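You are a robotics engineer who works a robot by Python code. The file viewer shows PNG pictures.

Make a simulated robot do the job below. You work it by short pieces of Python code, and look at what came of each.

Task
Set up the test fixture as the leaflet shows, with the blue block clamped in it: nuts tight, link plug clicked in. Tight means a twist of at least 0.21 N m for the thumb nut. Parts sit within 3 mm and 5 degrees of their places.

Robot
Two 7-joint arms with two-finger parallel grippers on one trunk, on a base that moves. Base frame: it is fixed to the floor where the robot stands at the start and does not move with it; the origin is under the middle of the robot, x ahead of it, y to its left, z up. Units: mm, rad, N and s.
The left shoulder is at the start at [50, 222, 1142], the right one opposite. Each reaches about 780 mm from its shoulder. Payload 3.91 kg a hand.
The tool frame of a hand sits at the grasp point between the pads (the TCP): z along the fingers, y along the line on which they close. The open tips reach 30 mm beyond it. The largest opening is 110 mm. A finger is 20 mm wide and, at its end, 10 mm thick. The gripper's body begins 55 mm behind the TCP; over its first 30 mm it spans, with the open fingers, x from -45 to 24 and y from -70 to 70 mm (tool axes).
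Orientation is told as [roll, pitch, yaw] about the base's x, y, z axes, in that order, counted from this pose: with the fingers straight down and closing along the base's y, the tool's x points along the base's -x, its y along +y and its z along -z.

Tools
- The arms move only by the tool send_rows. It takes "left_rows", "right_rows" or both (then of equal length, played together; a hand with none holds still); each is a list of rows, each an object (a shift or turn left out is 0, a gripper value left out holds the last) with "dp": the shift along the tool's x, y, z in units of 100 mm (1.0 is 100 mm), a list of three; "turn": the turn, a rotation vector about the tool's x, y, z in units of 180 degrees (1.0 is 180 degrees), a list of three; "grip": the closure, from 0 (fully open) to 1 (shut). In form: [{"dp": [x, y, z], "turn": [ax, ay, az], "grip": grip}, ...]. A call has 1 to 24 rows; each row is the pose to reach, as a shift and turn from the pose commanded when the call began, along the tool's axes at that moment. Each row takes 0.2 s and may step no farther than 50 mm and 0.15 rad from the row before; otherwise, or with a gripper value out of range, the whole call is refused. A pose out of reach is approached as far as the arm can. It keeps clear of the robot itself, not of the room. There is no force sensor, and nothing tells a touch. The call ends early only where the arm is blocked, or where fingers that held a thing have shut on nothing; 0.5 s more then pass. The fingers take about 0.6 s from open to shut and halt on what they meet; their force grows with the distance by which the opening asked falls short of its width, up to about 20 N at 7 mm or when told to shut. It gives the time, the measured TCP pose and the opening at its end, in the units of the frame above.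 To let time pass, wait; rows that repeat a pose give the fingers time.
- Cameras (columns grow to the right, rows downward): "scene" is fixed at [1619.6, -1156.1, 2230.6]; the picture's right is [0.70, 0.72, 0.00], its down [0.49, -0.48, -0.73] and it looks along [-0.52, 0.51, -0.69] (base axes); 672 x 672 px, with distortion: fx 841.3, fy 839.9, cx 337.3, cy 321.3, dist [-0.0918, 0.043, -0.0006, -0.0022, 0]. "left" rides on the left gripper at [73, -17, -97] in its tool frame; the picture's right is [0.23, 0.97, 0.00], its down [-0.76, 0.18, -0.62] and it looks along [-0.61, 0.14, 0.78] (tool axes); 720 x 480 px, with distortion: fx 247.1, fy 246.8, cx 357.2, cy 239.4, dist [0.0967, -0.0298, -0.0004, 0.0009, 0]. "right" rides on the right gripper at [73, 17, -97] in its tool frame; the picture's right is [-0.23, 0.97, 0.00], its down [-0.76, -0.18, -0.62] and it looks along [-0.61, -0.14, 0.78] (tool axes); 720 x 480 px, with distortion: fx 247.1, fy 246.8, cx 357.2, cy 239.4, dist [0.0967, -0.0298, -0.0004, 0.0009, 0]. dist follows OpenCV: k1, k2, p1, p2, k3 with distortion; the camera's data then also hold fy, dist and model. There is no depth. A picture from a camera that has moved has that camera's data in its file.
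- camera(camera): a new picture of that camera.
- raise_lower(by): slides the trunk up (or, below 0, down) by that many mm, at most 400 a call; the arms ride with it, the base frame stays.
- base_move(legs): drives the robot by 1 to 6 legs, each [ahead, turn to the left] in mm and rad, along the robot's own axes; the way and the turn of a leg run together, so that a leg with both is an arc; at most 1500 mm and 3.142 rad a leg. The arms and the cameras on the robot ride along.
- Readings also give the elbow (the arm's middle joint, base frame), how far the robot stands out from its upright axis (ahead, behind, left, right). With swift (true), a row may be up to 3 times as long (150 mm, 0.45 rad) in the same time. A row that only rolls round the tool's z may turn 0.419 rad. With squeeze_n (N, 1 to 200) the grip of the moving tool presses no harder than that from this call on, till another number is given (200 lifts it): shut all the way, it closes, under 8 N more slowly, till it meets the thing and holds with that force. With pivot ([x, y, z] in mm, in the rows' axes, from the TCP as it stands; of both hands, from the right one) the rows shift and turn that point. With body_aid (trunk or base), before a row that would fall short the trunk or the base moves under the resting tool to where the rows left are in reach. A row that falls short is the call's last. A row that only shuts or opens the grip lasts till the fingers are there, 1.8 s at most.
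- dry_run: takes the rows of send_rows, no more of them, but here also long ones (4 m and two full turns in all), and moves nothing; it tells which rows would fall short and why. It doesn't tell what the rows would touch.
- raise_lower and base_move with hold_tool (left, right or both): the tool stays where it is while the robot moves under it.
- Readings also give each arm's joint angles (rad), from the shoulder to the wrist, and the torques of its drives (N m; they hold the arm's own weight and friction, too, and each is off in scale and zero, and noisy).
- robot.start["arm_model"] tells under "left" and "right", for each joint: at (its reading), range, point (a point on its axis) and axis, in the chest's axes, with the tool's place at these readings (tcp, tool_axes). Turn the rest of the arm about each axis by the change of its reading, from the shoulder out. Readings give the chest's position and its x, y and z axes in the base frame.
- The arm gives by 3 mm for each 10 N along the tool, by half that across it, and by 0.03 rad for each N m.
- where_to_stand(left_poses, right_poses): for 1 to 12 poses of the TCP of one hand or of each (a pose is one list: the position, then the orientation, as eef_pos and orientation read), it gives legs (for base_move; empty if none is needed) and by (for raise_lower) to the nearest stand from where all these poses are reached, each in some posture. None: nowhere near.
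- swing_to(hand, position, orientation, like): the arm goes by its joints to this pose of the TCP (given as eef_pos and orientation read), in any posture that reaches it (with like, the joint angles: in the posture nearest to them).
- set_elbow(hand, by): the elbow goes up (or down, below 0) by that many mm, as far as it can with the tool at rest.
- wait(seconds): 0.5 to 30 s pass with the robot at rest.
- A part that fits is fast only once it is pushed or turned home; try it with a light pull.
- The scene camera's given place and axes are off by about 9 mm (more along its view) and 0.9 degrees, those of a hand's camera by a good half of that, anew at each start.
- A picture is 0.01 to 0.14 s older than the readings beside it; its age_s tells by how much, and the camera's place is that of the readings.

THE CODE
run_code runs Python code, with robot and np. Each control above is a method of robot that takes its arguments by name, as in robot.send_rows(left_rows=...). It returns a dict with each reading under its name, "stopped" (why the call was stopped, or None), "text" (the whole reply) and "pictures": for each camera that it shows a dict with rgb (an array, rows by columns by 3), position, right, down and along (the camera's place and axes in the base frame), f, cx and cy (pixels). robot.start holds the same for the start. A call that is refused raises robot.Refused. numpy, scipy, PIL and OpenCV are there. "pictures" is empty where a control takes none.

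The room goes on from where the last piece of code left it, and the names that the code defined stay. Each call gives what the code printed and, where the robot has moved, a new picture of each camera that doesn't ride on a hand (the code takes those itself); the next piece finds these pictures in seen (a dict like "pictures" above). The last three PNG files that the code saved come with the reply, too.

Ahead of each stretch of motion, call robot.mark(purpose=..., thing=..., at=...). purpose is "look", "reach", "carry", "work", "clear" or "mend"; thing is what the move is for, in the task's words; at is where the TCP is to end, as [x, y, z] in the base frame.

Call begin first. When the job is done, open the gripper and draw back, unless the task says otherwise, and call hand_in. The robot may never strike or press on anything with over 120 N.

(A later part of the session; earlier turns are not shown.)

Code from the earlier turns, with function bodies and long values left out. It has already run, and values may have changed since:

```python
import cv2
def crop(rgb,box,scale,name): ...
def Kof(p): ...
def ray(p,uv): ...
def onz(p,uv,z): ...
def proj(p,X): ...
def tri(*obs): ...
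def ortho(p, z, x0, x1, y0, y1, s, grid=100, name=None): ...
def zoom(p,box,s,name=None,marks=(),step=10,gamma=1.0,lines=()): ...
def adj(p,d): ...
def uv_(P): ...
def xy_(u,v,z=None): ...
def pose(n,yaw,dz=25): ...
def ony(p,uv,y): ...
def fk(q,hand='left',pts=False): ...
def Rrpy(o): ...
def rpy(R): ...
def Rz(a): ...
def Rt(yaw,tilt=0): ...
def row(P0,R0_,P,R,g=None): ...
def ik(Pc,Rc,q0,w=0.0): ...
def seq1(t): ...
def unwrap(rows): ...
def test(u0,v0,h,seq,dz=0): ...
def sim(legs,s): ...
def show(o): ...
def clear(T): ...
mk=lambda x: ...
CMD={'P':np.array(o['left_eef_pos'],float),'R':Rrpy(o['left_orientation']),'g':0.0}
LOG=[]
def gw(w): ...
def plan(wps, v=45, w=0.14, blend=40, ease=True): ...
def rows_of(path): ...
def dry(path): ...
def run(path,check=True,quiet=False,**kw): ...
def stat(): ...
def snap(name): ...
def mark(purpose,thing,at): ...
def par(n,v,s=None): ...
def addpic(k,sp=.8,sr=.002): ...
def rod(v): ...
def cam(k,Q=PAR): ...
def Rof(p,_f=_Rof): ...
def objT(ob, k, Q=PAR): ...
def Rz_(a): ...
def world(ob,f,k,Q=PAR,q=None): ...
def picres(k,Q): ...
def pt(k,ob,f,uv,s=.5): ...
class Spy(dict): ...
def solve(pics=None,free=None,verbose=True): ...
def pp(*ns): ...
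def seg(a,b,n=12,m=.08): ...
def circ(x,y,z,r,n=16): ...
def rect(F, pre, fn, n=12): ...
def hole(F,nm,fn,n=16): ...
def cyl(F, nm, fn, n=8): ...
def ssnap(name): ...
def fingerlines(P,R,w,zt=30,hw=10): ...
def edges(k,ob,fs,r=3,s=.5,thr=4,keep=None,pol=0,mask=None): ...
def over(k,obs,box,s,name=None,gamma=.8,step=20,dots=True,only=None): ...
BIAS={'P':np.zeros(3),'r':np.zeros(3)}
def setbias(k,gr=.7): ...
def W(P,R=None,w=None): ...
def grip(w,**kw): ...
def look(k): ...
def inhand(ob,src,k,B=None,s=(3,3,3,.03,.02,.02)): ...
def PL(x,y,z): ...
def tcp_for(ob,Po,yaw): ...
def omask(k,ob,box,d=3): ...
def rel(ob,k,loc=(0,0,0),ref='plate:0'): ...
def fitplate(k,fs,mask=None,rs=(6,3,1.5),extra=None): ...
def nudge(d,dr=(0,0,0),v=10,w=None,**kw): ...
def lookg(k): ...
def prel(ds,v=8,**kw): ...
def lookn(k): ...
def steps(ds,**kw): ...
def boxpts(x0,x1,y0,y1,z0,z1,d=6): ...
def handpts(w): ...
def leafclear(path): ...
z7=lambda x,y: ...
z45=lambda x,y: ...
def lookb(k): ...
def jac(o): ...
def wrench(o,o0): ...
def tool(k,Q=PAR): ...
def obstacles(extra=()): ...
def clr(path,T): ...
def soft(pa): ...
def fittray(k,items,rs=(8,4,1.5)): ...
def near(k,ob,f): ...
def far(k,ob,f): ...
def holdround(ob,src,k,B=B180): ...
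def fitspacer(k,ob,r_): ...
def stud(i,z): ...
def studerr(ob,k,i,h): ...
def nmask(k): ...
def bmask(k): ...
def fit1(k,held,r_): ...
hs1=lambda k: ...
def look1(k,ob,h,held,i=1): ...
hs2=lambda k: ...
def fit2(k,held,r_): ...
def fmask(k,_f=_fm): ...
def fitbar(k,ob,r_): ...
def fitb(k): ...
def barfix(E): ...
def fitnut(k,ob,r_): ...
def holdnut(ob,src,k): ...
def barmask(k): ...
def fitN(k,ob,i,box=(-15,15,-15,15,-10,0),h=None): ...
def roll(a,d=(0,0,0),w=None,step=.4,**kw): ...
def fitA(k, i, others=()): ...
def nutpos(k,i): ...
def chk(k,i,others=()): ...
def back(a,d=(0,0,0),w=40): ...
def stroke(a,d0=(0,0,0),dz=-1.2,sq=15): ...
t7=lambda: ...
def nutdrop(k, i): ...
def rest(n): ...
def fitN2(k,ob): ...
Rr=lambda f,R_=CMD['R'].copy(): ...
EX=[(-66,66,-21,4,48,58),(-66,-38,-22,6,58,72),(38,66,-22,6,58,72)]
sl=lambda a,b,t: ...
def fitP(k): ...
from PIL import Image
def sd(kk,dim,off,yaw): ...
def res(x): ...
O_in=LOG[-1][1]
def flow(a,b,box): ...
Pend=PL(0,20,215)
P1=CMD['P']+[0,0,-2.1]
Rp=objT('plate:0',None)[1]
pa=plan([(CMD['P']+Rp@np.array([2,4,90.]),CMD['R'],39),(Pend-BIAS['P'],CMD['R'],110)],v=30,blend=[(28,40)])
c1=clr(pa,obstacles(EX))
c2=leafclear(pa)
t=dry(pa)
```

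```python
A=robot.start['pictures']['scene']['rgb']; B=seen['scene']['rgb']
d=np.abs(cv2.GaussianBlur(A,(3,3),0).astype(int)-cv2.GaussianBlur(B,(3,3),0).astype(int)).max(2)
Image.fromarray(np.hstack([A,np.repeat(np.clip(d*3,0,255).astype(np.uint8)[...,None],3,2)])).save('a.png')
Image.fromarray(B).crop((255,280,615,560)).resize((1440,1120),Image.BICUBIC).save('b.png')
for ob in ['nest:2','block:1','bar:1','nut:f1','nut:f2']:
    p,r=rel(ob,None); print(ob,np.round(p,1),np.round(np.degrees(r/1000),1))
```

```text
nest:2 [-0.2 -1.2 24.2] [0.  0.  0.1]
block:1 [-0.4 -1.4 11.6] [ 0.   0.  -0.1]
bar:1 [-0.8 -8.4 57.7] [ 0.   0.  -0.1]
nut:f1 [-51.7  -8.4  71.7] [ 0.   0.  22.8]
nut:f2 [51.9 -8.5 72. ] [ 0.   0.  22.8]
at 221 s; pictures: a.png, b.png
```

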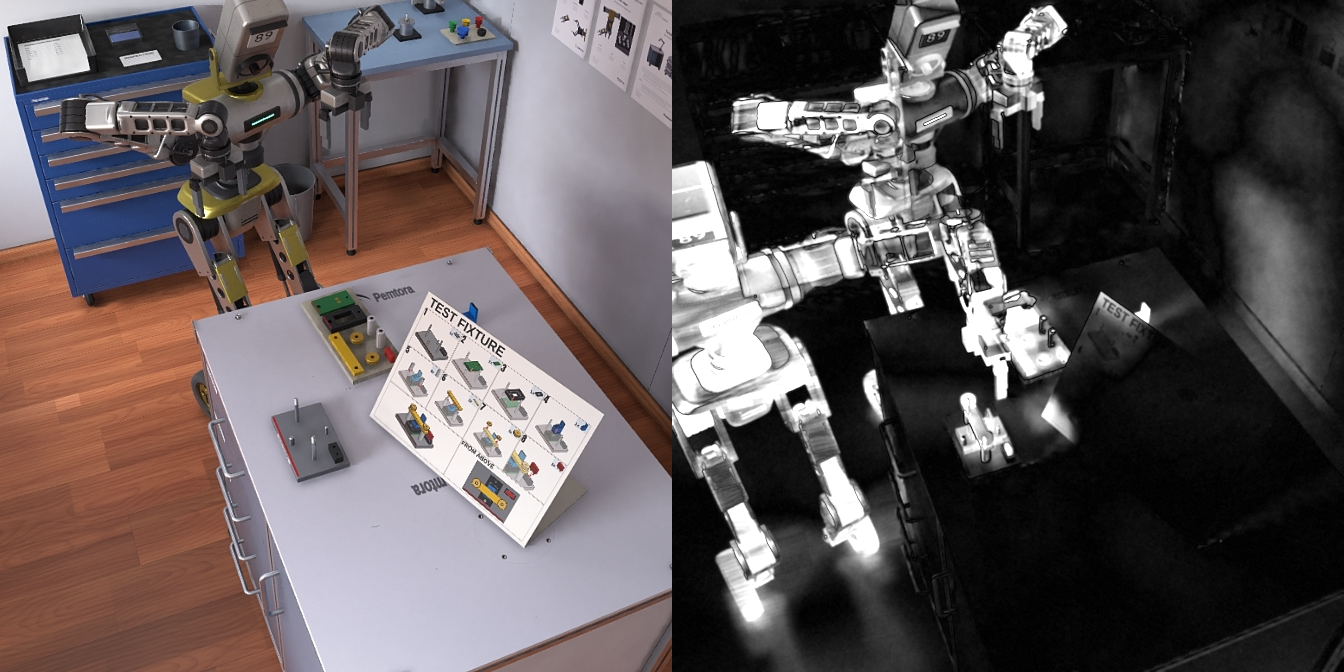

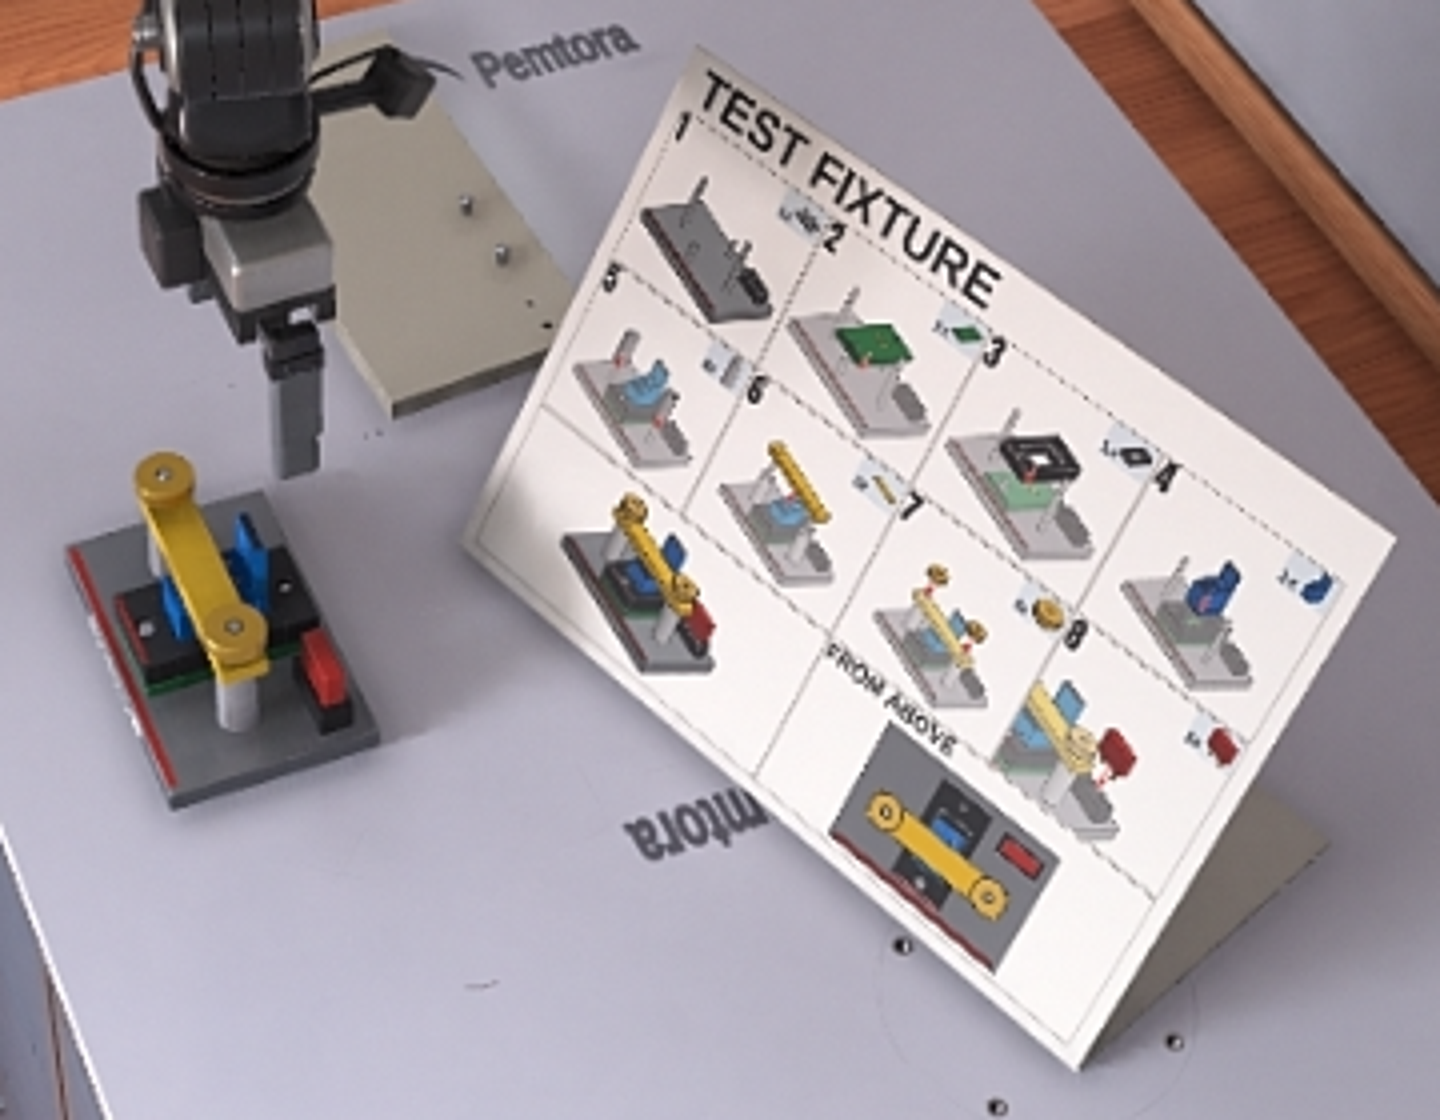

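Request:
hand_in()

```text
Handed in.
```

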